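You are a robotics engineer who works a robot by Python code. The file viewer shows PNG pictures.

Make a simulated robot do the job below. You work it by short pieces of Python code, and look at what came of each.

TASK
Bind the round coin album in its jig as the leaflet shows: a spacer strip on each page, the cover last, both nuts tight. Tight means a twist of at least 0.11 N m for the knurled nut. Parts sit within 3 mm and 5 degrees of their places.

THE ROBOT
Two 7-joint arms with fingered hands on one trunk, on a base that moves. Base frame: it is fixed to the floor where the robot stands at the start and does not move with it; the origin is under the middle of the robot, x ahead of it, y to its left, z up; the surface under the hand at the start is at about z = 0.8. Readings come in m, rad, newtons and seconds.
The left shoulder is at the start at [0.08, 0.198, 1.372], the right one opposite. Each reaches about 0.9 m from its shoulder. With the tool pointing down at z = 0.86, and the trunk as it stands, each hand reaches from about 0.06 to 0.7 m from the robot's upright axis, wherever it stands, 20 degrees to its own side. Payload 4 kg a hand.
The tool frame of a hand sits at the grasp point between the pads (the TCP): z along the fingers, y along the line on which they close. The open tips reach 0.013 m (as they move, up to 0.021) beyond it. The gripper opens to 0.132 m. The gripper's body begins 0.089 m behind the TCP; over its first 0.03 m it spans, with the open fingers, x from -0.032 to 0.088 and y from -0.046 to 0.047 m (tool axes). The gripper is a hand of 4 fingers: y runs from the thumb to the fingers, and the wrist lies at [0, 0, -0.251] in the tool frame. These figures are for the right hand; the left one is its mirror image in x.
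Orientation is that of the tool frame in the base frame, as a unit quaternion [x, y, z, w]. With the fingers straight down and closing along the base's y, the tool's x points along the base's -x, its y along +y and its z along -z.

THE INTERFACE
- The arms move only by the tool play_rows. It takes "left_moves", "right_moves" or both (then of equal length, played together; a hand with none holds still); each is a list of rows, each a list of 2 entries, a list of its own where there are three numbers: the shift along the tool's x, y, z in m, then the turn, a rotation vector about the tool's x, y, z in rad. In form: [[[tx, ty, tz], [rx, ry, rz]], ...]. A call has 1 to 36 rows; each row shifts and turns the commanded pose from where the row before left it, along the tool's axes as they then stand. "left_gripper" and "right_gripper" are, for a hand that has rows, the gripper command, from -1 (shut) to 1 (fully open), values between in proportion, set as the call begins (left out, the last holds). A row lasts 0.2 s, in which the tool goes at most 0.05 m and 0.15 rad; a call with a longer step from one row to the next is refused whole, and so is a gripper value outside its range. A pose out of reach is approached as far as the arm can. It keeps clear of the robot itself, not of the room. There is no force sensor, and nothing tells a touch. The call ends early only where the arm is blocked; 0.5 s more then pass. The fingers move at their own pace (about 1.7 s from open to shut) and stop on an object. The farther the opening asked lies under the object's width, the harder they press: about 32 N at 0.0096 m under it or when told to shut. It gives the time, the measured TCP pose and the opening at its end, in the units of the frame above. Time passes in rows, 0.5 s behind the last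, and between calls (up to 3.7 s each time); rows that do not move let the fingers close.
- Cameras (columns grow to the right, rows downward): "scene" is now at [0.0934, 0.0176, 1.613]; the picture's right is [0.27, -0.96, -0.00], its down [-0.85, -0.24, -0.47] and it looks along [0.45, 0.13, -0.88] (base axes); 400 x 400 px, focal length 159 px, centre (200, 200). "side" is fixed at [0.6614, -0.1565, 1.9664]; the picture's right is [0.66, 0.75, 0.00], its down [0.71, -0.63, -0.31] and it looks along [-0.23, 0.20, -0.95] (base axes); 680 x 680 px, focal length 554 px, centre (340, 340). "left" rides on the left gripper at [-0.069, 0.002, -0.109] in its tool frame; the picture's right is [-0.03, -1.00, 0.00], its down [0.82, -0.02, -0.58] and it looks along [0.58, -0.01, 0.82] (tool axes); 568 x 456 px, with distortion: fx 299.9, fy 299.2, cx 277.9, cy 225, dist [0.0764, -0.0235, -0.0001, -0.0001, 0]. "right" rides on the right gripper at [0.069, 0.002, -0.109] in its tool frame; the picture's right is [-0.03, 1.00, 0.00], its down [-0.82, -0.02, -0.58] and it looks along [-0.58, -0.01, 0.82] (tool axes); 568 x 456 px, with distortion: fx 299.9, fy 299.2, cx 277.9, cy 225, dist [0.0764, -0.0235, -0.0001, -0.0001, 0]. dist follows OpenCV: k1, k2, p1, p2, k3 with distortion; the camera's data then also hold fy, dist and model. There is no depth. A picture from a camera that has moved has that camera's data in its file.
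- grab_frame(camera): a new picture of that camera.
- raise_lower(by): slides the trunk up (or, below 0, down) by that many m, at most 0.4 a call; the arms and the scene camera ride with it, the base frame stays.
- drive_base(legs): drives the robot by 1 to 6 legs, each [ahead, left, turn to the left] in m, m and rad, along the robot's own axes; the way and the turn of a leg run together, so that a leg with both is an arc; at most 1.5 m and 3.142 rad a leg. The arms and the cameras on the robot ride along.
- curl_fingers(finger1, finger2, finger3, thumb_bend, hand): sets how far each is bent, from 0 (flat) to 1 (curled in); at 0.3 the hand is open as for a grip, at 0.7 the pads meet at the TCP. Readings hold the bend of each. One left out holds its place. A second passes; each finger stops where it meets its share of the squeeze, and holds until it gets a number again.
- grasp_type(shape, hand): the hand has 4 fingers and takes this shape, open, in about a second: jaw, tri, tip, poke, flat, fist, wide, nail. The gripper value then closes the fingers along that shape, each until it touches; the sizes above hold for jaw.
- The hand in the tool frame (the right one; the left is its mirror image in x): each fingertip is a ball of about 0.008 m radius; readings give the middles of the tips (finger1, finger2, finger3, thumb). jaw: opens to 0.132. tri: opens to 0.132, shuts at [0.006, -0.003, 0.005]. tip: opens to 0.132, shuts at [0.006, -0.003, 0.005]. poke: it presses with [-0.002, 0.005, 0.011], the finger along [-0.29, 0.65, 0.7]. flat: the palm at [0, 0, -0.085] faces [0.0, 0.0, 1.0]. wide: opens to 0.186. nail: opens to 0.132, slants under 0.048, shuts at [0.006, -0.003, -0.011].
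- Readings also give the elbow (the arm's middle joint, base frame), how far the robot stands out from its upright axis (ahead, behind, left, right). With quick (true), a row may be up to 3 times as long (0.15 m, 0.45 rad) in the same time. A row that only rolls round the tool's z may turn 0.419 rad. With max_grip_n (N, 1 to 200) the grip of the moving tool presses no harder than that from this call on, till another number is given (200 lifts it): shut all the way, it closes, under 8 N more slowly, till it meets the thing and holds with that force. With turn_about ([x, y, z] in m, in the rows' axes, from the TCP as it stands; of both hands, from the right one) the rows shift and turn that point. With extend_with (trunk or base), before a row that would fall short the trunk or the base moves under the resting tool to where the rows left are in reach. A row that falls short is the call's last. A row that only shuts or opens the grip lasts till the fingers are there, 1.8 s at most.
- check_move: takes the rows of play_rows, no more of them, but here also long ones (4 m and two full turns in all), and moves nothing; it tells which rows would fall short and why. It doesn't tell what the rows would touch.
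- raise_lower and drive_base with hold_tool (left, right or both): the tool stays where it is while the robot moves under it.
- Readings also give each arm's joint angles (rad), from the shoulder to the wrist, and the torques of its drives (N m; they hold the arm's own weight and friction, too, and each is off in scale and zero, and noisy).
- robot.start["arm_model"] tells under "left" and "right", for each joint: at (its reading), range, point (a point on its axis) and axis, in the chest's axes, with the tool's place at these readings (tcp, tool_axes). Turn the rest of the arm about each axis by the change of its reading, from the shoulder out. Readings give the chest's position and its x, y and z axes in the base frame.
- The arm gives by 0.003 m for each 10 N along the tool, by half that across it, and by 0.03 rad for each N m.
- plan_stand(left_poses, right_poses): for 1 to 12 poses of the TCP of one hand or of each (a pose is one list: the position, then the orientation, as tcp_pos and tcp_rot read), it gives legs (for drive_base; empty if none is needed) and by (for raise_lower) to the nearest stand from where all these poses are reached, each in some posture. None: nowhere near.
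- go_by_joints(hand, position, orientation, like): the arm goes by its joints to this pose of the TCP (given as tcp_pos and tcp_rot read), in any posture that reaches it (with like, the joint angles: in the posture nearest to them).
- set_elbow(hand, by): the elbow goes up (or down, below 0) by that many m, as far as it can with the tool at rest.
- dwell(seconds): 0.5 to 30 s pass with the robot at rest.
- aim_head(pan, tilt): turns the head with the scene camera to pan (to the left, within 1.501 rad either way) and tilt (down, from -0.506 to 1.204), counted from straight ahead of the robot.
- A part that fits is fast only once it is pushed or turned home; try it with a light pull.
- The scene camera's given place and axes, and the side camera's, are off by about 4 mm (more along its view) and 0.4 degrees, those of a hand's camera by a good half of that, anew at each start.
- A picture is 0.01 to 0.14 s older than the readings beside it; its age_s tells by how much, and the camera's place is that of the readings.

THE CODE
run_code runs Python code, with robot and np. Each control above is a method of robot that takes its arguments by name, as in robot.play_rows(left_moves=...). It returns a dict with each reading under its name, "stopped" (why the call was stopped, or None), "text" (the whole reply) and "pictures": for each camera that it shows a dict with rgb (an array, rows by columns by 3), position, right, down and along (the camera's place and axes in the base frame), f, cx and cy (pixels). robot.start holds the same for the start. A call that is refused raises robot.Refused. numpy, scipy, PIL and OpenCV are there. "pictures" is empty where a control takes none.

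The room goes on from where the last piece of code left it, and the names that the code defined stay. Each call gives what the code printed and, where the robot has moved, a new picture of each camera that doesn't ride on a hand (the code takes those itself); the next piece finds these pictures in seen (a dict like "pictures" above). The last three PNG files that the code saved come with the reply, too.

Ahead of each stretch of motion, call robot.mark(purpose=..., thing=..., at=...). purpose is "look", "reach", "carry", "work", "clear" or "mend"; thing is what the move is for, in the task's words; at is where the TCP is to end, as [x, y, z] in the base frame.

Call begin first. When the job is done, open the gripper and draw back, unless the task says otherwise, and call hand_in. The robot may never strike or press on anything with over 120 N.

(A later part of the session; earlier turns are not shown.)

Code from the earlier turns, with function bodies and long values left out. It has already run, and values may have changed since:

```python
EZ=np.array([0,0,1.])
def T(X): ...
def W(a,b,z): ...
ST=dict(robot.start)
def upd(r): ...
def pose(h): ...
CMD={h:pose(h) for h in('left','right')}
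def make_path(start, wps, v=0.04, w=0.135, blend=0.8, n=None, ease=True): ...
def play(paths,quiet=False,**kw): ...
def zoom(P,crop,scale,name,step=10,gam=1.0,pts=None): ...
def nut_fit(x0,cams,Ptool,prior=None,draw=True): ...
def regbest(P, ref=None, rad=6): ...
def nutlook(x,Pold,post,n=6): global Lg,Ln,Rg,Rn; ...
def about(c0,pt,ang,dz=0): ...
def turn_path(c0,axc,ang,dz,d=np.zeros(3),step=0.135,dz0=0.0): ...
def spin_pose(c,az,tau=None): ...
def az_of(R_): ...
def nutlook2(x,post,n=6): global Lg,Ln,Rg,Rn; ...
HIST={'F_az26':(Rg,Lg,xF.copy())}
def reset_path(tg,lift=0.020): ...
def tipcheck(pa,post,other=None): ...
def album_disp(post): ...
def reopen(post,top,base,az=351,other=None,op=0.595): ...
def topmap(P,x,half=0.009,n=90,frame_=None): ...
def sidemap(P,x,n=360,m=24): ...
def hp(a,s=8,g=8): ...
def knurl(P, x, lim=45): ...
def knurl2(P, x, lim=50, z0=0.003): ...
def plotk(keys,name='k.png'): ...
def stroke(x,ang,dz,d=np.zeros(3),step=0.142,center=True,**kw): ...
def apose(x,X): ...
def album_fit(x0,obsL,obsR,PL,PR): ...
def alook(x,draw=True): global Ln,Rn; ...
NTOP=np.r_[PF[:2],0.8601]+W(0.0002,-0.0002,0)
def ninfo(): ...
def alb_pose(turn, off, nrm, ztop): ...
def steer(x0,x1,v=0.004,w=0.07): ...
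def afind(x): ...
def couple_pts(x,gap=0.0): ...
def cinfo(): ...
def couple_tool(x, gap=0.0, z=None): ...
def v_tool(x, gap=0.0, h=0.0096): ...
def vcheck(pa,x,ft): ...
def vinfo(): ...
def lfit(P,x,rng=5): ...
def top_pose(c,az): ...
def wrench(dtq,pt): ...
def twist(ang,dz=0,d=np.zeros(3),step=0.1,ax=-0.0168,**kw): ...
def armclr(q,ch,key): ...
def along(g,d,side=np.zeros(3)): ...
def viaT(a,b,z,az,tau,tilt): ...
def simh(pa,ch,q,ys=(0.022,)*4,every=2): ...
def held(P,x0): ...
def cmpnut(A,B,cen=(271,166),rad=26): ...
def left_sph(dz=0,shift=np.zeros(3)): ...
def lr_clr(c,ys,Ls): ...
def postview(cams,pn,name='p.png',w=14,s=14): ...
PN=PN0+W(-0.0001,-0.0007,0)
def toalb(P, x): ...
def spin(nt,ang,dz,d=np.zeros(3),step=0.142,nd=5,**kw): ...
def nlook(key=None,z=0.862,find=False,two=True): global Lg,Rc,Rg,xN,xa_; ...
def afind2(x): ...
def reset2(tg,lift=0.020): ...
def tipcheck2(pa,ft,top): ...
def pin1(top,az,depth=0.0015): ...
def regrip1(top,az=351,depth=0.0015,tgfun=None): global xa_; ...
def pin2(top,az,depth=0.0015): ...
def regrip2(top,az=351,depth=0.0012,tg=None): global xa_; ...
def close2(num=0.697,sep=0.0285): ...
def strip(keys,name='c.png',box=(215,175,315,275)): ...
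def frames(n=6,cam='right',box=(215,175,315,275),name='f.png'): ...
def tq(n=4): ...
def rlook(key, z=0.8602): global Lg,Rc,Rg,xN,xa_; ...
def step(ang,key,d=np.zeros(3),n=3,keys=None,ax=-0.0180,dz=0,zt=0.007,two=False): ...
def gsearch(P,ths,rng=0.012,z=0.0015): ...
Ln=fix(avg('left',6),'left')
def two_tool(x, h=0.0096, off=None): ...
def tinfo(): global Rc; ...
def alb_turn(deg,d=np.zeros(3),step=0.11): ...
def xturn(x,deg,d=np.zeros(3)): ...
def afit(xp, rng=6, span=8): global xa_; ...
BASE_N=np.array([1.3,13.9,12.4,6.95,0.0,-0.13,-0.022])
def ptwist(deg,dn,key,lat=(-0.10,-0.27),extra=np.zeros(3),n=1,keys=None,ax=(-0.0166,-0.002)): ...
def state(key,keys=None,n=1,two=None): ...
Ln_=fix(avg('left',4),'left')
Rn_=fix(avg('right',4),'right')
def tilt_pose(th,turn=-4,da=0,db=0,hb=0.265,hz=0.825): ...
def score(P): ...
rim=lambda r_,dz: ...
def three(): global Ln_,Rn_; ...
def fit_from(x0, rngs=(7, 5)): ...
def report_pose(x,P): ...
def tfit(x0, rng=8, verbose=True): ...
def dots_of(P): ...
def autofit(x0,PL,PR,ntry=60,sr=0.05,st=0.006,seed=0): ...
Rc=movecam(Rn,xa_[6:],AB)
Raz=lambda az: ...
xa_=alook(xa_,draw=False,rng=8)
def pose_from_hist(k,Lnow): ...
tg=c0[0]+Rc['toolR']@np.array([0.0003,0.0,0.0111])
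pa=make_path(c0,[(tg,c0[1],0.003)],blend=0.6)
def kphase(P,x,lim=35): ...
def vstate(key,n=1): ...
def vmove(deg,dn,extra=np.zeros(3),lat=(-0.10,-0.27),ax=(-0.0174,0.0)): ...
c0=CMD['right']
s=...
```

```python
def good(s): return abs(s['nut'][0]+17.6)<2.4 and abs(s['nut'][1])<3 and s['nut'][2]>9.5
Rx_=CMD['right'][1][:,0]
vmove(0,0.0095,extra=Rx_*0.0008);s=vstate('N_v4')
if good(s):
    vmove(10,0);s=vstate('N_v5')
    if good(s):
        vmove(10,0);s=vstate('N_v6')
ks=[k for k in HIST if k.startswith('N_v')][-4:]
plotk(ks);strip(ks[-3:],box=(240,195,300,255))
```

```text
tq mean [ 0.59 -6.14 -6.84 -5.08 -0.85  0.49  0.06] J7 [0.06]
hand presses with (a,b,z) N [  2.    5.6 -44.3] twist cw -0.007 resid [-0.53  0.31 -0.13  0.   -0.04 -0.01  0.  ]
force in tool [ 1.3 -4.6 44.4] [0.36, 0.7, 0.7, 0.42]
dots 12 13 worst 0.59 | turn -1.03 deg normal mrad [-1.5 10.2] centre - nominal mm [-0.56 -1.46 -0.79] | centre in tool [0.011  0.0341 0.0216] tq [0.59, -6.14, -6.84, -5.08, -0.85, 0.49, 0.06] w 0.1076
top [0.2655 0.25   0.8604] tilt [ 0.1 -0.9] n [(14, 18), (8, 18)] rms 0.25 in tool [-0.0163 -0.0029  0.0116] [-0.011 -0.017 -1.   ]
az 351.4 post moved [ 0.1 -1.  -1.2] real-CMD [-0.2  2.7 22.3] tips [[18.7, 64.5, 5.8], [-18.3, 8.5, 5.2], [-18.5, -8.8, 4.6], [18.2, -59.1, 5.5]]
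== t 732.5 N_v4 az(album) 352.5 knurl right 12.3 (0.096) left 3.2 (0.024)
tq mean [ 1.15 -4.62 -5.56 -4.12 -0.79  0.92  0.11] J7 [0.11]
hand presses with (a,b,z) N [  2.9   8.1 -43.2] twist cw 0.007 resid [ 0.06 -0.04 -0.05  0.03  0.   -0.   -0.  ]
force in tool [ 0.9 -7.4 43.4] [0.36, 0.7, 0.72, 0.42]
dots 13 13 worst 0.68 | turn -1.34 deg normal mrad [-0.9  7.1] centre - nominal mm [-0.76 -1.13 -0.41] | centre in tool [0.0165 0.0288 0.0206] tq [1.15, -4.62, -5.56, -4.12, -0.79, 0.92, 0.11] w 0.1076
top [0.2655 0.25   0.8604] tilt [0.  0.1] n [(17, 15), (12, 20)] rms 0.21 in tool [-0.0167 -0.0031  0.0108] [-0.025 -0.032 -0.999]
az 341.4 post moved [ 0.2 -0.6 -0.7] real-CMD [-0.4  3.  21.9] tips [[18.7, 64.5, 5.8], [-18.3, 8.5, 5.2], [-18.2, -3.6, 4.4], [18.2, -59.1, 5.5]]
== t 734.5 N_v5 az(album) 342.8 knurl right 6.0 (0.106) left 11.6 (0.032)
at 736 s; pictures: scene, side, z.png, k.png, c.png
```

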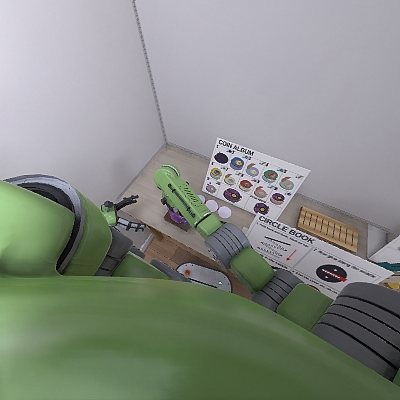

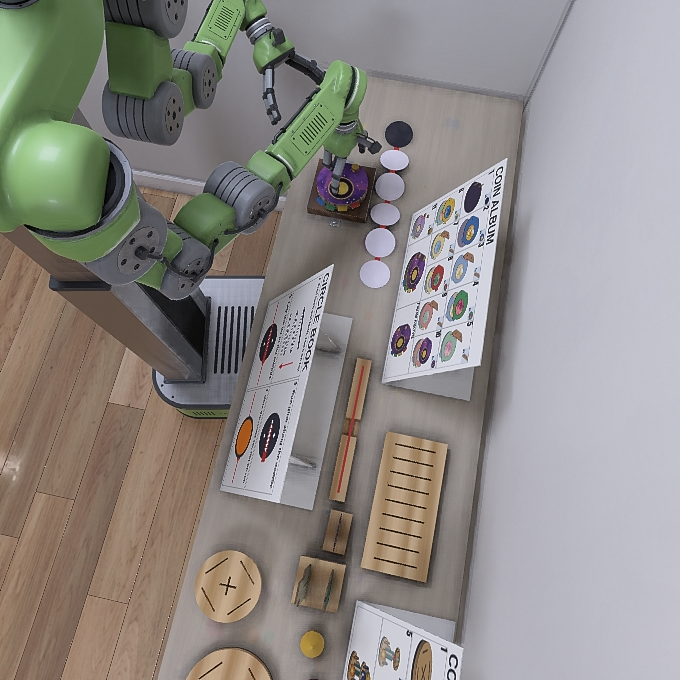

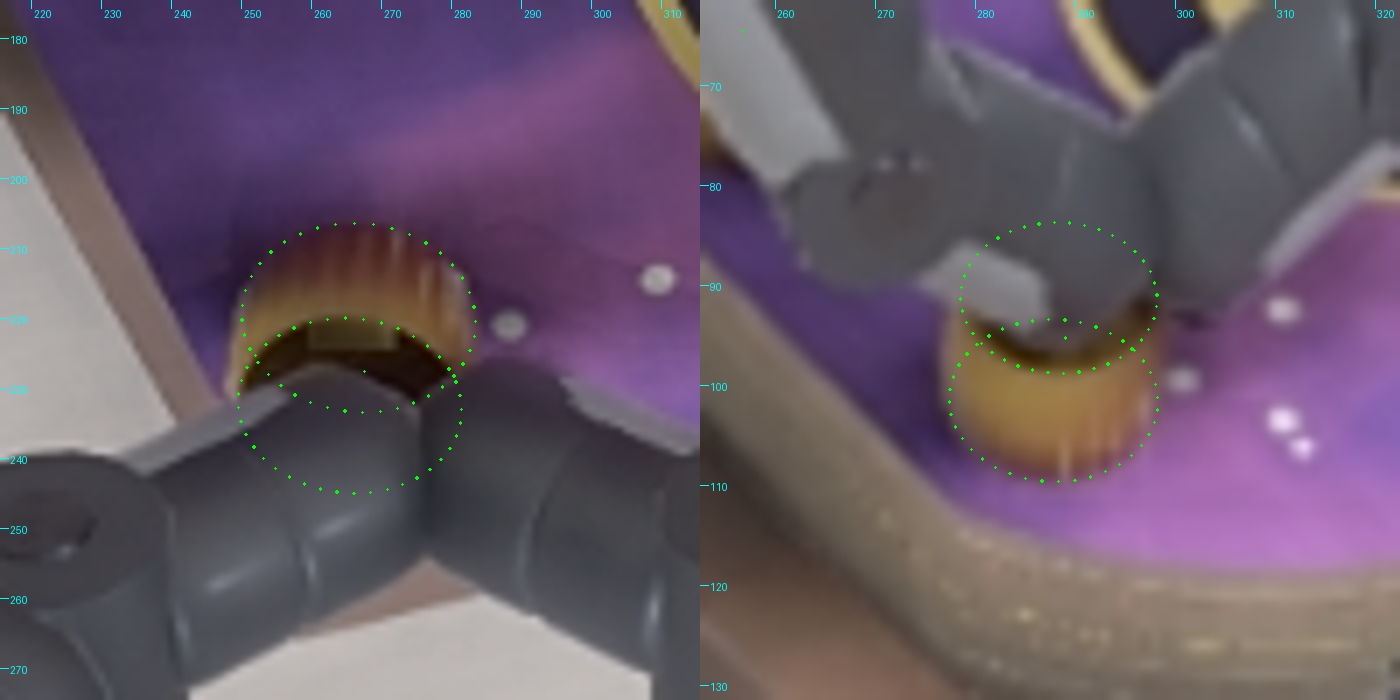

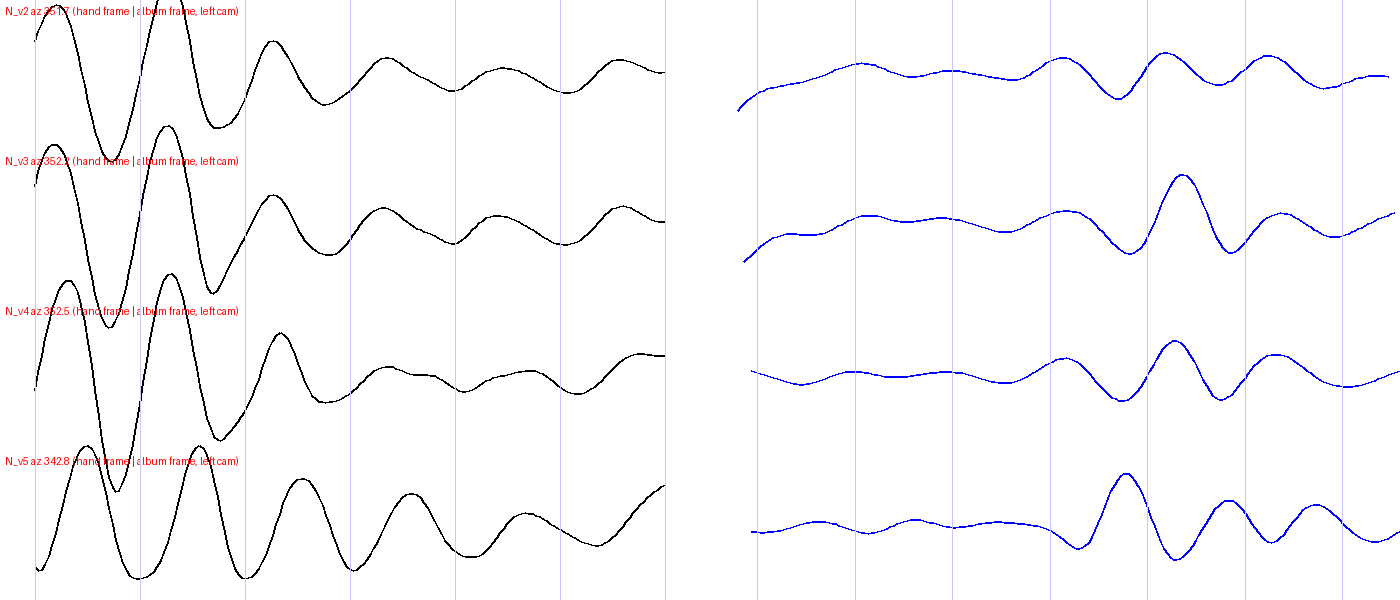

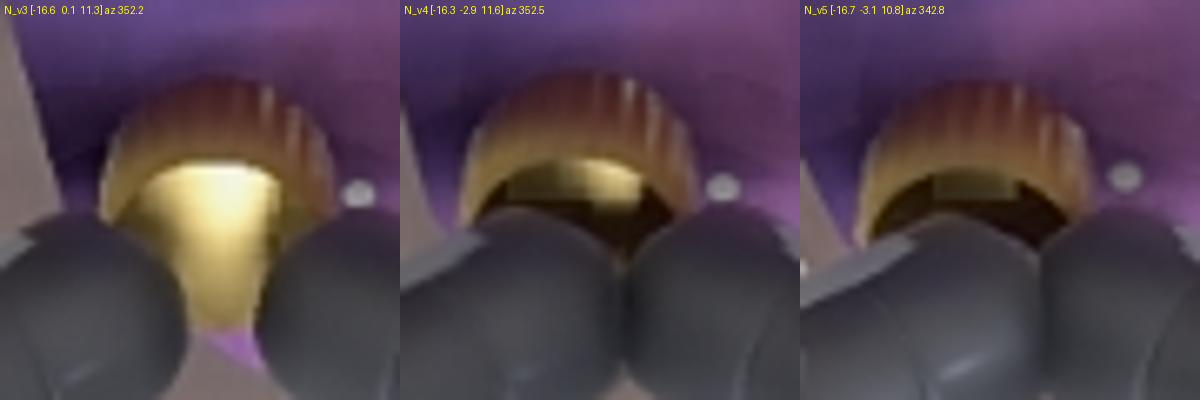

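```python
g=robot.grab_frame(camera='right');print(list(g.keys()))
for i in range(4):
    g=robot.grab_frame(camera='right')
    if 'right_joint torques' in g:
        upd(g);p,R_=pose('right');print(g['time'],g['right_joint torques'],np.round(1000*np.array(g['right_fingertips'][1:3]),1).tolist());wrench(np.array(g['right_joint torques'])-BASE_N,p+R_@np.array([-0.0172,0,0.012]))
zoom(g['pictures']['right'],(230,190,310,270),8,'r.png',gam=0.7)
```

```text
['stopped', 'text', 'taken', 'pictures']
at 736 s; pictures: r.png
```

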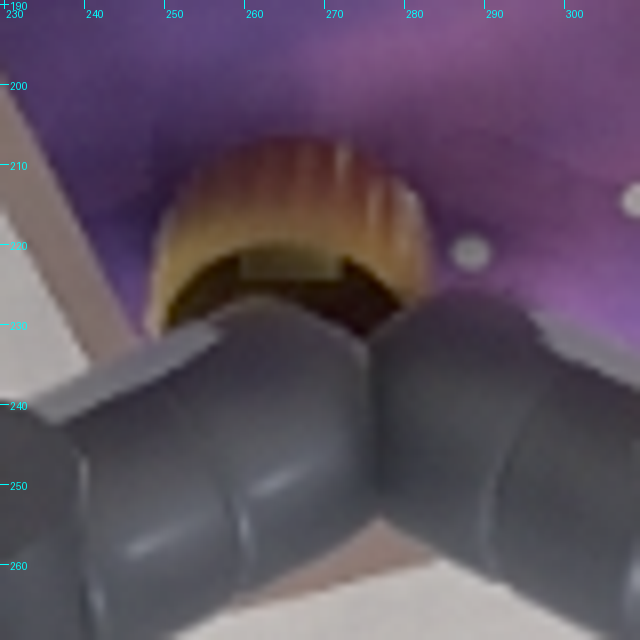

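```python
Ry_=CMD['right'][1][:,1]
vmove(10,0,extra=-Ry_*0.0015);s=vstate('N_v6')
ks=[k for k in HIST if k.startswith('N_v')][-3:]
plotk(ks);strip(ks,box=(240,195,300,255))
```

```text
tq mean [ 0.65 -3.17 -5.06 -4.01 -0.78  0.97  0.1 ] J7 [0.1]
hand presses with (a,b,z) N [  3.2   8.5 -42.4] twist cw -0.011 resid [-0.51  0.69 -0.01 -0.18 -0.04 -0.01  0.  ]
force in tool [-0.4 -7.9 42.6] [0.36, 0.7, 0.73, 0.42]
dots 12 12 worst 0.81 | turn -1.99 deg normal mrad [-1.2  5.2] centre - nominal mm [-0.94 -1.39 -0.3 ] | centre in tool [0.0216 0.0238 0.02  ] tq [0.65, -3.17, -5.06, -4.01, -0.78, 0.97, 0.1] w 0.1076
top [0.2654 0.25   0.8603] tilt [ 0.8 -0.4] n [(15, 9), (14, 19)] rms 0.18 in tool [-0.0162 -0.0023  0.0099] [-0.005 -0.023 -1.   ]
az 331.6 post moved [ 0.4 -0.6 -0.5] real-CMD [-1.1  2.8 21.2] tips [[18.7, 64.5, 5.8], [-18.3, 8.5, 5.2], [-18.1, -1.7, 2.7], [18.2, -59.1, 5.5]]
== t 736.9 N_v6 az(album) 333.6 knurl right 10.5 (0.040) left 13.2 (0.027)
at 739 s; pictures: scene, side, z.png, k.png, c.png
```

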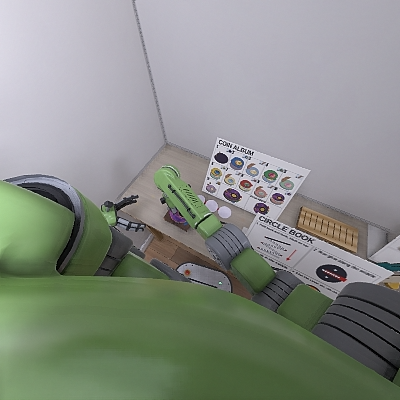

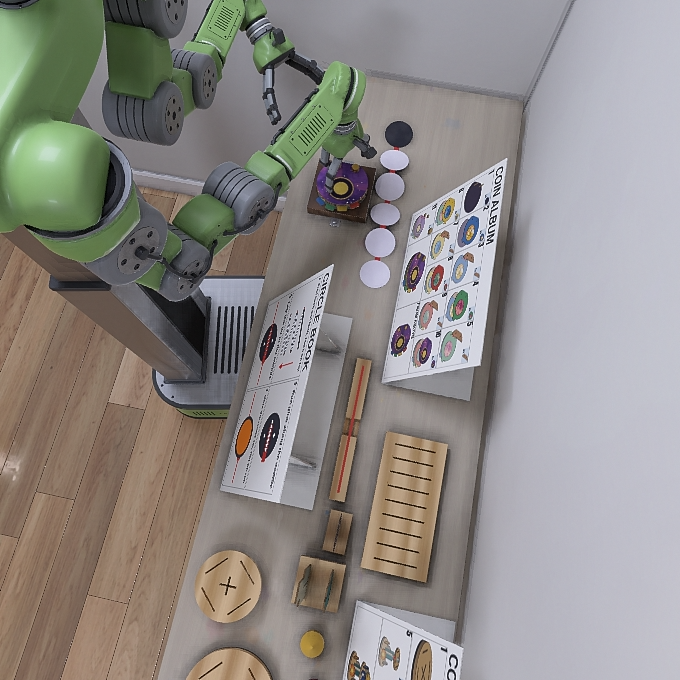

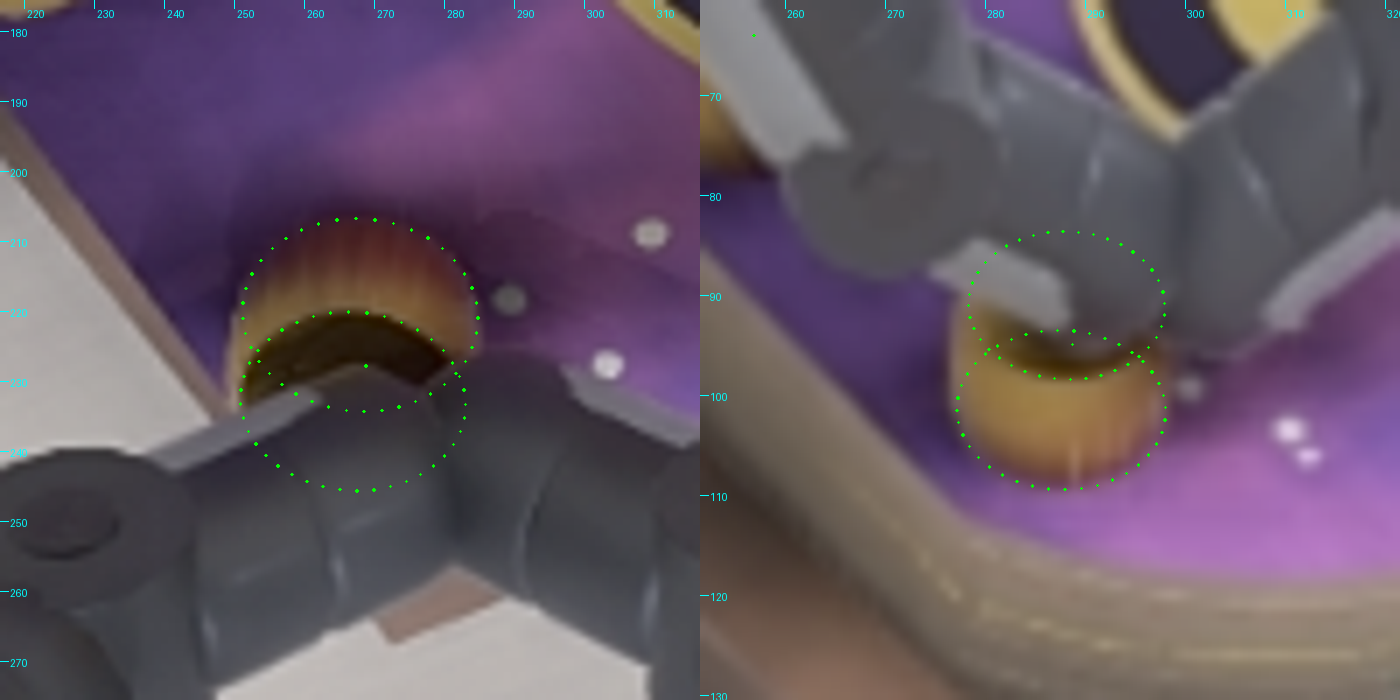

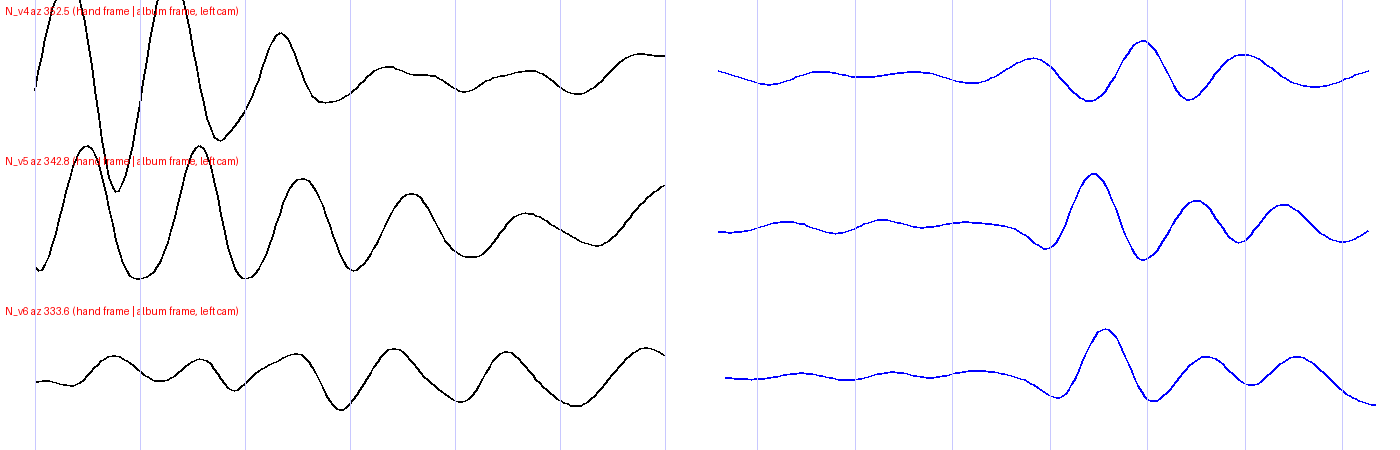

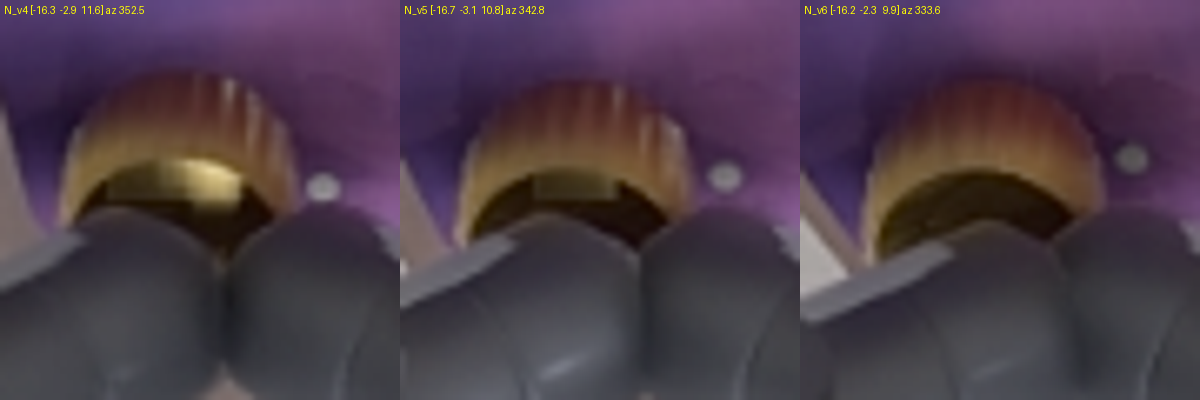

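```python
for k in HIST:
    if k=='two_hover': continue
    P,L_,x=HIST[k];pr,ar=kphase(P,x);pl,al=kphase(L_,x)
    if not k.startswith(('F_t','N_u')): print(k,'az %.1f'%az_of(P['toolR']),'right %.1f (%.3f)'%(pr,ar),'left %.1f (%.3f)'%(pl,al))
```

```text
F_az26 az 26.7 right 6.8 (0.028) left 5.7 (0.001)
F_start2 az 351.8 right 1.9 (0.034) left 8.2 (0.017)
F_grip2 az 351.0 right 5.0 (0.017) left 9.6 (0.047)
F_end2 az 22.5 right 7.7 (0.035) left 11.6 (0.013)
F_start3 az 350.7 right 13.5 (0.022) left 2.6 (0.019)
F_grip3 az 351.0 right 4.5 (0.032) left 10.0 (0.052)
F_mid3 az 187.4 right 8.6 (0.050) left 10.8 (0.055)
F_end3 az 24.0 right 4.7 (0.036) left 11.4 (0.017)
F_start4 az 352.2 right 7.3 (0.024) left 10.4 (0.017)
F_grip4 az 353.0 right 6.4 (0.044) left 12.1 (0.022)
F_start4b az 352.8 right 3.7 (0.040) left 11.2 (0.023)
F_grip4b az 352.4 right 8.8 (0.029) left 0.1 (0.035)
F_4a az 216.5 right 1.0 (0.038) left 7.2 (0.016)
F_4b az 210.3 right 12.6 (0.038) left 11.1 (0.032)
F_4c az 25.4 right 5.0 (0.042) left 14.5 (0.011)
F_start5 az 352.8 right 10.1 (0.068) left 2.5 (0.032)
F_grip5 az 352.2 right 11.4 (0.033) left 1.8 (0.072)
F_5a az 344.7 right 4.5 (0.046) left 11.0 (0.030)
F_5b az 276.4 right 11.8 (0.155) left 3.8 (0.007)
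N_0 az 345.8 right 10.4 (0.064) left 1.6 (0.043)
N_1a az 194.9 right 5.4 (0.031) left 0.8 (0.018)
N_1b az 35.2 right 10.3 (0.021) left 2.4 (0.001)
N_2s az 351.2 right 6.8 (0.054) left 13.5 (0.008)
N_2g az 350.9 right 6.2 (0.088) left 14.1 (0.026)
N_2a az 190.7 right 7.5 (0.044) left 3.4 (0.029)
N_2r az 190.8 right 7.9 (0.041) left 6.9 (0.016)
N_3s az 352.6 right 1.1 (0.083) left 8.6 (0.014)
N_3g az 352.4 right 1.1 (0.094) left 9.2 (0.034)
N_3a az 189.6 right 2.7 (0.037) left 4.3 (0.025)
N_3b az 24.7 right 6.8 (0.058) left 2.5 (0.027)
N_4s az 354.7 right 1.1 (0.094) left 7.5 (0.018)
N_4g az 354.4 right 1.3 (0.095) left 7.4 (0.030)
N_4a az 188.8 right 7.9 (0.046) left 8.6 (0.034)
N_4b az 19.3 right 3.4 (0.038) left 2.4 (0.032)
N_5s az 349.6 right 13.1 (0.102) left 4.5 (0.030)
N_t0 az 349.5 right 13.8 (0.102) left 4.8 (0.026)
N_t1 az 337.0 right 14.9 (0.091) left 3.8 (0.016)
N_t2 az 338.3 right 9.6 (0.046) left 1.5 (0.018)
N_t3 az 338.3 right 9.2 (0.051) left 1.4 (0.023)
N_t4 az 338.7 right 8.9 (0.057) left 0.5 (0.019)
N_t5 az 340.4 right 8.3 (0.081) left 14.2 (0.027)
N_t6 az 340.4 right 6.3 (0.022) left 13.5 (0.027)
N_t7 az 340.4 right 5.4 (0.050) left 12.6 (0.027)
N_t8 az 317.8 right 12.3 (0.124) left 0.5 (0.016)
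N_t9 az 235.7 right 0.9 (0.070) left 10.5 (0.025)
N_t10 az 213.3 right 6.5 (0.019) left 4.3 (0.011)
N_t11 az 205.7 right 14.7 (0.021) left 2.9 (0.012)
N_t12 az 183.6 right 10.3 (0.014) left 11.1 (0.005)
N_t13 az 183.5 right 9.5 (0.023) left 14.1 (0.005)
N_t14 az 172.0 right 14.6 (0.026) left 0.8 (0.022)
N_v0 az 351.9 right 11.4 (0.066) left 2.8 (0.019)
N_v1 az 352.0 right 11.5 (0.079) left 2.6 (0.022)
N_v2 az 351.7 right 11.2 (0.075) left 2.4 (0.020)
N_v3 az 352.2 right 11.3 (0.084) left 4.3 (0.023)
N_v4 az 352.5 right 12.3 (0.096) left 3.2 (0.024)
N_v5 az 342.8 right 6.0 (0.106) left 11.6 (0.032)
N_v6 az 333.6 right 10.5 (0.040) left 13.2 (0.027)
at 739 s; pictures: none, as the robot has not moved
```

```python
vmove(5,0);s=vstate('N_v7')
ks=[k for k in HIST if k.startswith('N_v')][-3:]
plotk(ks);strip(ks,box=(240,195,300,255))
```

```text
tq mean [ 1.26  2.6   0.82 -0.42 -0.5  -0.37 -0.07] J7 [-0.07]
hand presses with (a,b,z) N [  0.6   0.8 -24.1] twist cw -0.061 resid [-0.09  0.82 -0.31 -0.07 -0.   -0.01  0.  ]
force in tool [ 0.3 -0.7 24.2] [0.36, 0.68, 0.73, 0.42]
dots 9 10 worst 0.58 | turn -2.34 deg normal mrad [-5.8 11.9] centre - nominal mm [ 1.   -1.56  1.31] | centre in tool [0.0238 0.0217 0.012 ] tq [1.26, 2.6, 0.82, -0.42, -0.5, -0.37, -0.07] w 0.1081
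top [0.2657 0.25   0.8607] tilt [ 0.  -1.3] n [(9, 13), (2, 17)] rms 0.29 in tool [-0.0159 -0.0009  0.0011] [-0.007  0.007 -1.   ]
az 326.0 post moved [ 2.6 -0.6  0.7] real-CMD [ 1.5  4.5 14.3] tips [[17.5, 64.5, 4.9], [-17.7, 11.9, 3.5], [-18.5, -7.3, -2.0], [18.2, -59.1, 5.5]]
== t 740.6 N_v7 az(album) 328.4 knurl right 4.0 (0.047) left 8.9 (0.015)
at 743 s; pictures: scene, side, z.png, k.png, c.png
```

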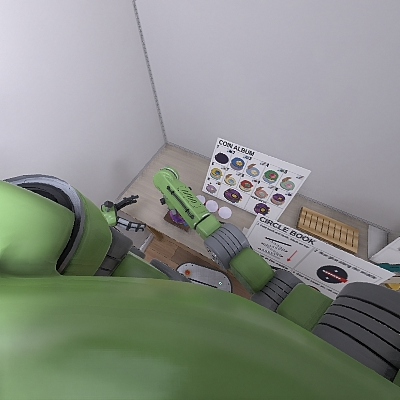

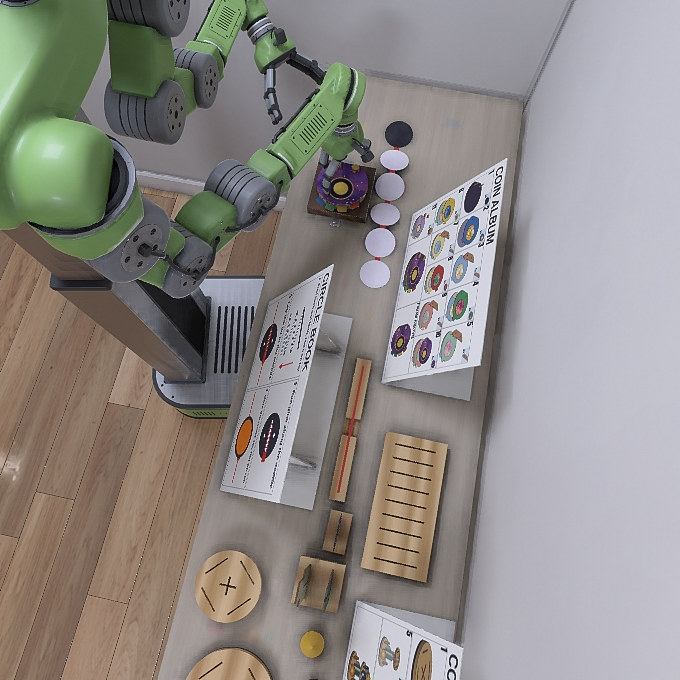

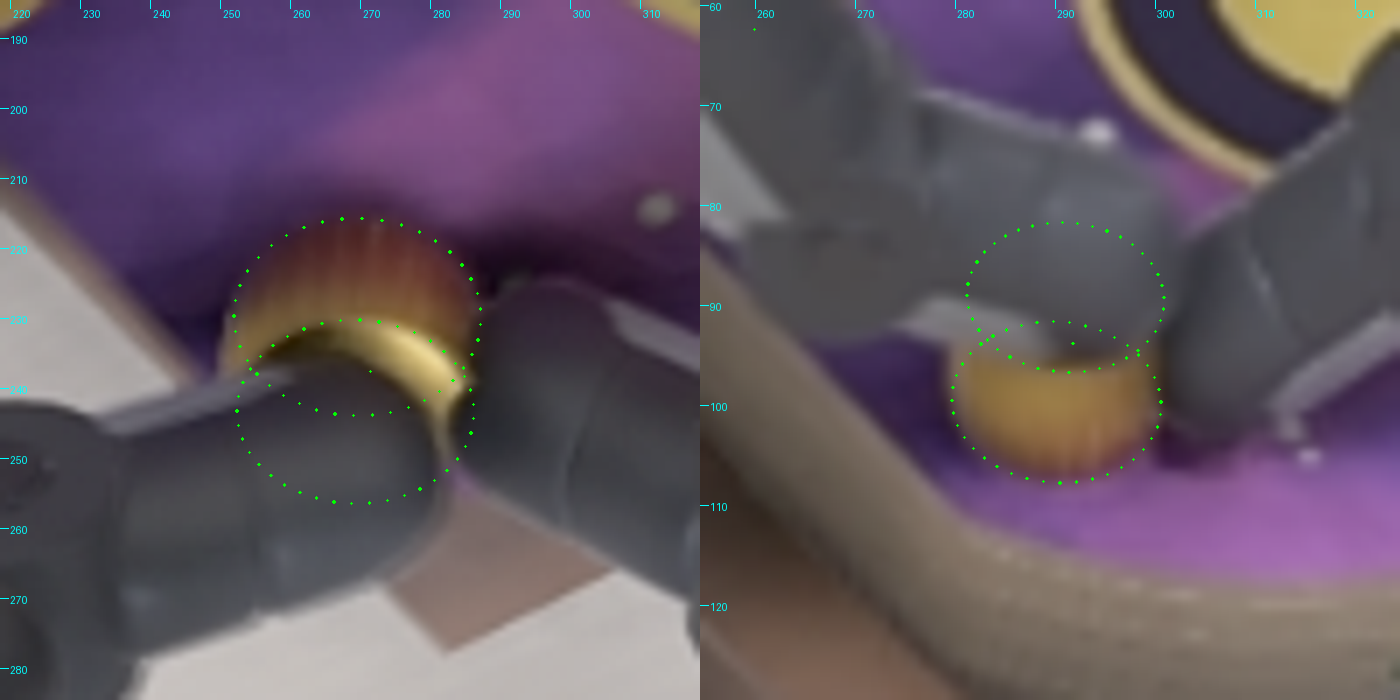

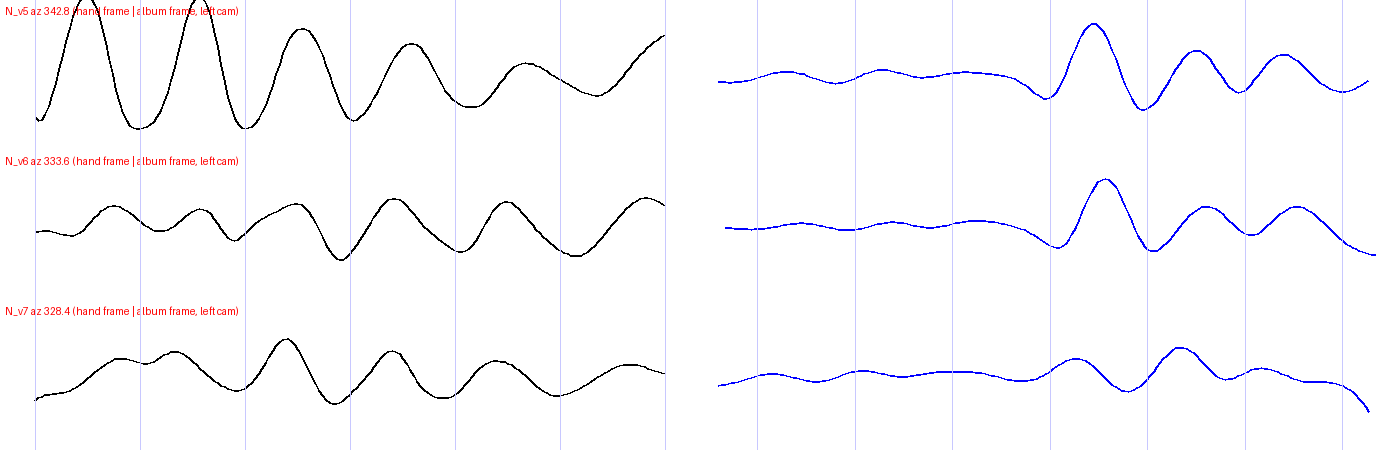

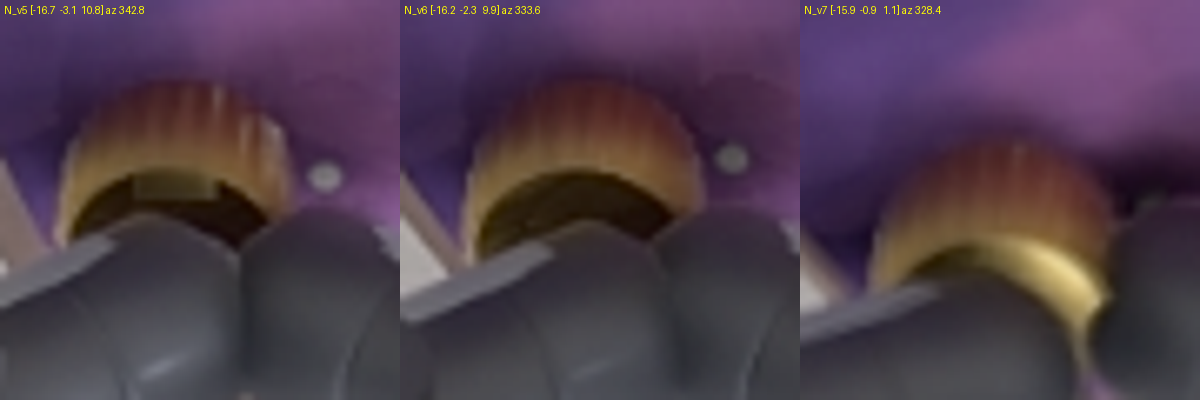

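```python
c0=CMD['right'];ntop=np.r_[apose(xa_,np.r_[PN[:2],0.86])[:2],0.8602]+W(-0.0012,0.0005,0)
tg=ntop-c0[1]@np.array([-0.0174,0,0.0135])-W(-0.0005,-0.0002,-0.0002)
print(np.round(1000*T(tg-c0[0]),1))
pa=make_path(c0,[(tg,c0[1],0.006)],blend=0.5)
robot.mark(purpose='mend',thing='second knurled nut',at=[float(v) for v in tg])
r=play({'right':pa})
s=vstate('N_v8');three()
```

```text
[ 2.1  4.5 25.8]
left tab [0.1662 0.3508 0.9268] err mm [-0.2 -0.1  1.2] mrad [-1. -3. -2.] w 0.1323 q [ 1.34 -0.71  1.54  0.64  2.68  2.88  1.33] clr (0.041, 'wallL', 31)
right tab [0.2836 0.2389 0.8715] err mm [ 2.  -0.9 -2.4] mrad [2. 4. 7.] w 0.1074 q [-0.96  0.26  0.88  0.49  0.65 -1.99 -2.3 ] clr (0.117, 'table', 4)
t 745.4 chest [-0.0413 -0.058   1.3426]
tq mean [ 1.31 14.82 12.54  7.44 -0.08  0.24 -0.01] J7 [-0.01]
hand presses with (a,b,z) N [ 1.1  2.  -0.7] twist cw -0.029 resid [-0.12  0.21 -0.24  0.07 -0.01 -0.01  0.  ]
force in tool [-0.2 -2.3  0.7] [0.36, 0.69, 0.68, 0.42]
dots 2 2 worst 0.26 | turn -2.43 deg normal mrad [ -46.3 -519.3] centre - nominal mm [ 1.77 -3.43 21.11] | centre in tool [0.0241 0.0229 0.0014] tq [1.31, 14.82, 12.54, 7.44, -0.08, 0.24, -0.01] w 0.1074
top [0.2658 0.25   0.8615] tilt [4.4 6.3] n [(6, 2), (27, 0)] rms 0.43 in tool [-0.0093  0.0112 -0.0296] [ 0.269  0.33  -0.905]
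az 326.1 post moved [  2.3 -11.9  39.8] real-CMD [ 0.5 -0.6 -2.6] tips [[17.5, 64.5, 4.9], [-19.1, 9.8, 4.5], [-18.2, -10.9, 5.0], [18.2, -59.1, 5.5]]
== t 745.4 N_v8 az(album) 331.9 knurl right 13.1 (0.070) left 4.0 (0.005)
at 745 s; pictures: scene, side, l.png, r.png, s.png
```

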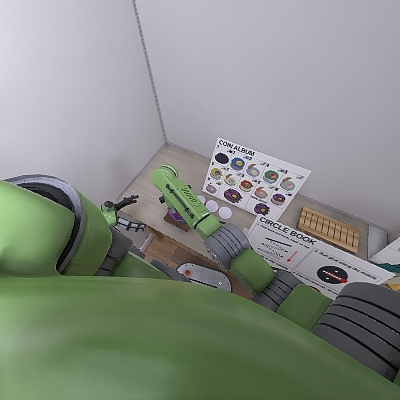

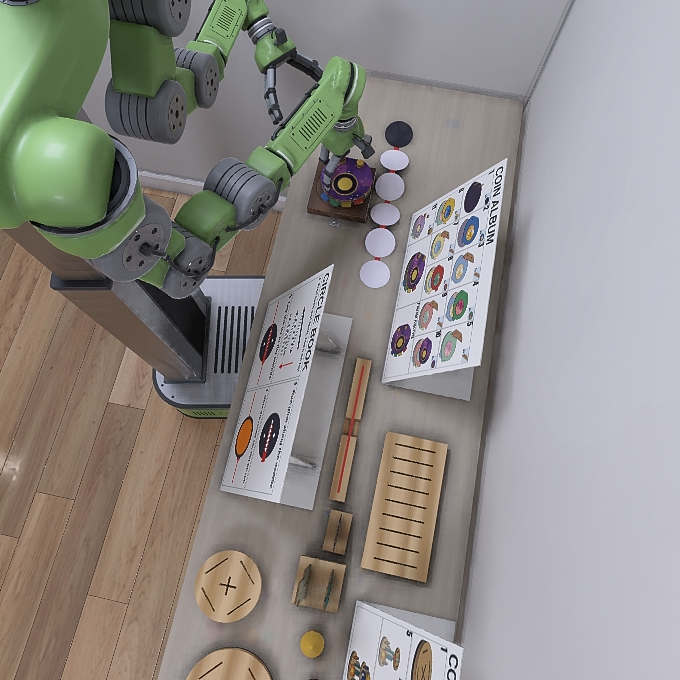

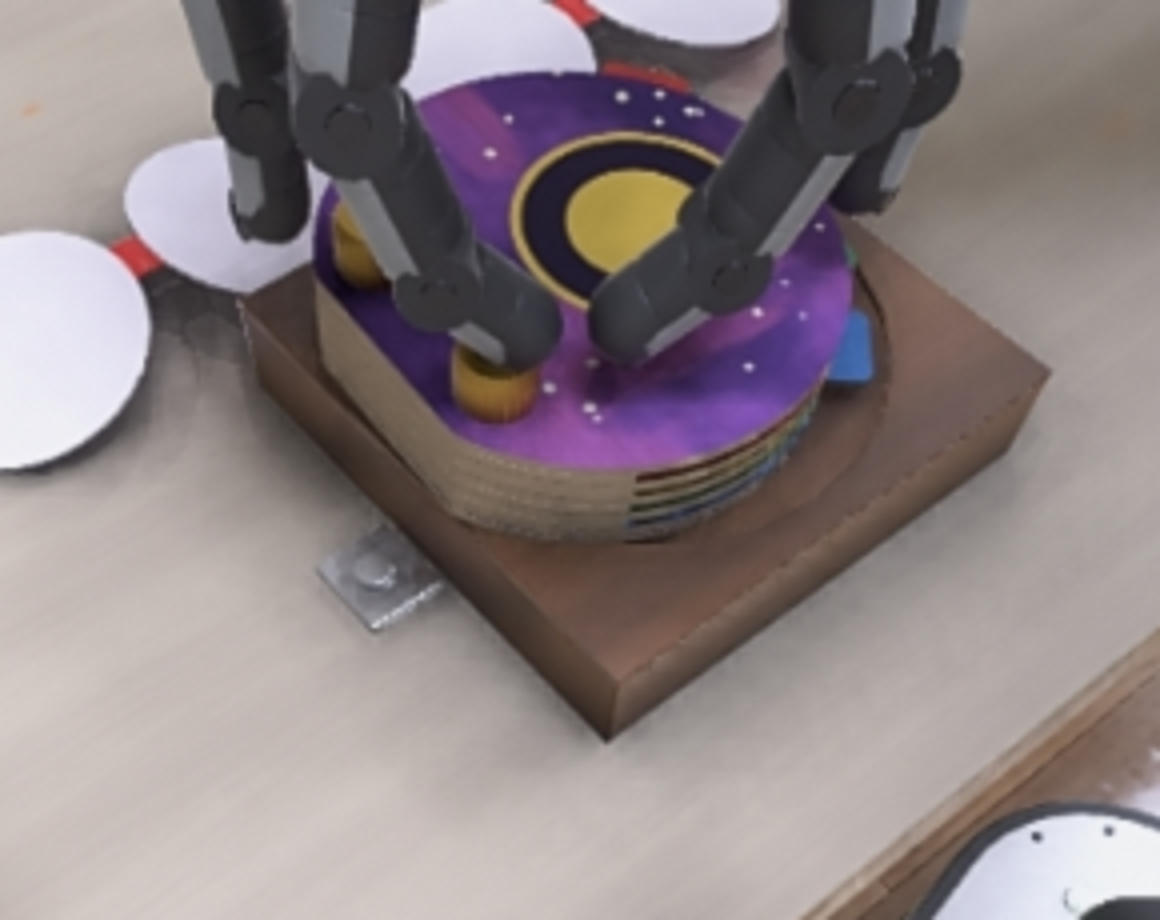

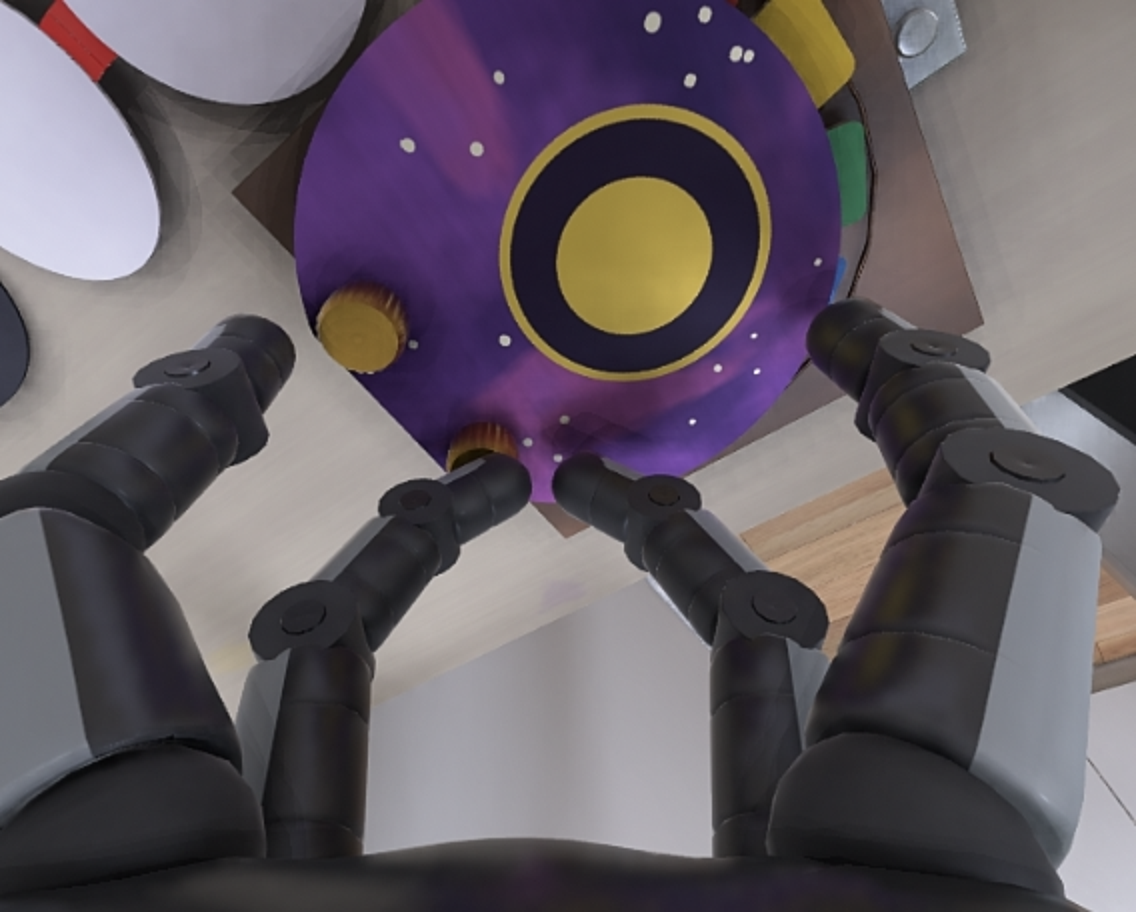

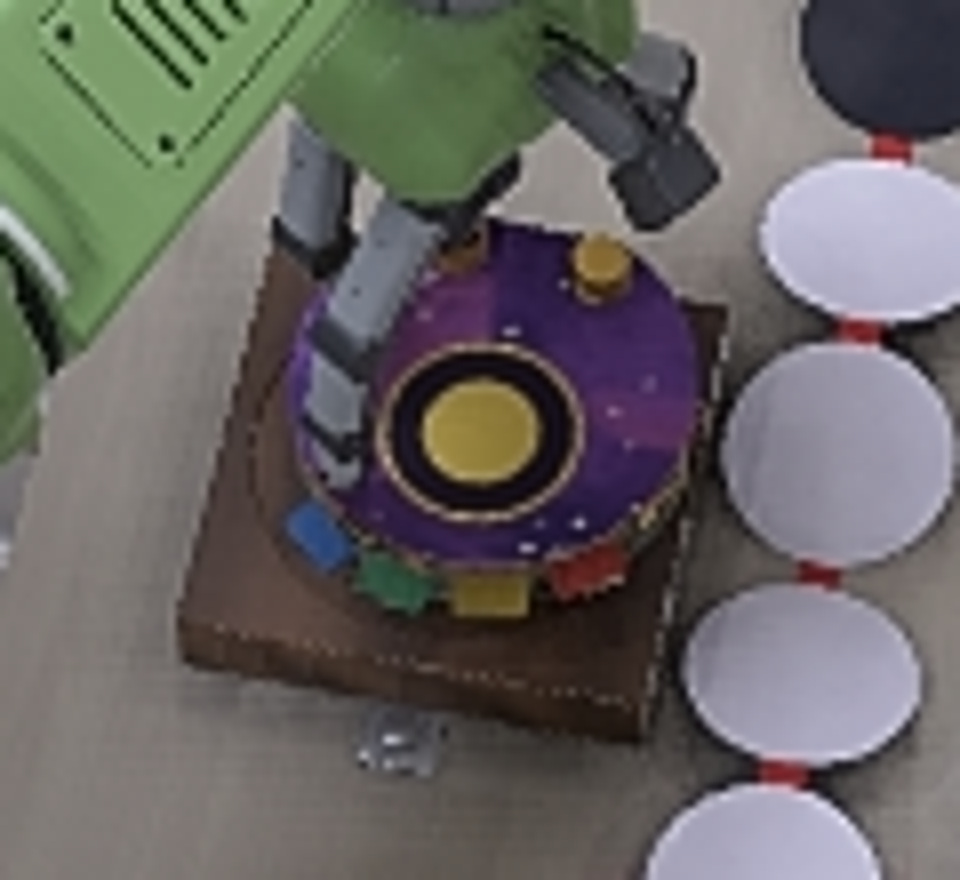

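```python
x0=gsearch(Ln_,np.arange(-9,6,1.5),rng=0.018)
x0=np.r_[x0[:6],np.zeros(6)]
XT=autofit(x0,Ln_,Rn_,sr=0.02,st=0.003);report_pose(XT,Rn_)
xa_=alook(XT,draw=False,rng=6);tinfo()
Rg=toalb(Rc,xa_);Lg=toalb(Ln,xa_)
xf=nut_fit(np.r_[NTOP[:2],0.860,0,0],[Rg,Lg],Rg,draw=False)
xn=nut_fit(np.r_[PN[:2],0.860,0,0],[Rg,Lg],Rg,draw=False)
```

```text
search (np.float64(233.25374593795468), (np.float64(-4.5), np.float64(0.008599999999999972), np.float64(0.01069999999999997)))
dots 13 15 max res 3.6 cam corr [-8.9  2.7 -0.  -0.9 -1.6  2.4]
tilt 2.3 [-0.0265 -0.0303  0.9992] turn -3.6 centre [ 7.9 10.9  3.2]
f1 [[-31.8, -46.6, 19.1, 56.4], [-31.9, -47.0, 32.0, 56.8], [-32.0, -47.2, 41.7, 57.1]]
f2 [[-35.7, 19.0, 17.2, 40.5], [-40.2, 11.3, 27.5, 41.8], [-43.6, 5.5, 35.2, 44.0]]
f3 [[-24.5, 36.4, 15.8, 43.9], [-19.6, 44.8, 25.3, 48.9], [-15.9, 51.0, 32.5, 53.4]]
thumb [[31.2, 59.6, 13.0, 67.2], [32.4, 61.6, 25.6, 69.6], [33.4, 63.1, 35.0, 71.4]]
rim bottom rise [4.6 5.5 5.  3.5 1.8 0.9 1.3 2.9]
dots 11 14 worst 1.00 | turn -3.54 deg normal mrad [-25.5 -28.2] centre - nominal mm [ 8.06 10.77  3.04] | centre in tool [0.0213 0.0074 0.0218] tq [1.31, 14.82, 12.54, 7.44, -0.08, 0.24, -0.01] w 0.1074
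az 326.0 nut tops in tool mm: near [-17.8 -14.5   9.7] far [ 19.9 -37.3   8.9] tips over cover [19.2 17.4 16.1 13.7] off [ 0.5 -0.7 -0.4]
top [0.3094 0.2502 0.8604] tilt [1.3 0.1] n [(31, 10), (2, 7)] rms 0.34 in tool [ 0.0198 -0.0377  0.0085] [ 0.02   0.027 -0.999]
top [0.2656 0.2499 0.8603] tilt [ 0.  -0.3] n [(10, 12), (11, 19)] rms 0.25 in tool [-0.0178 -0.0152  0.0094] [ 0.004  0.044 -0.999]
at 745 s; pictures: r.png, l.png
```

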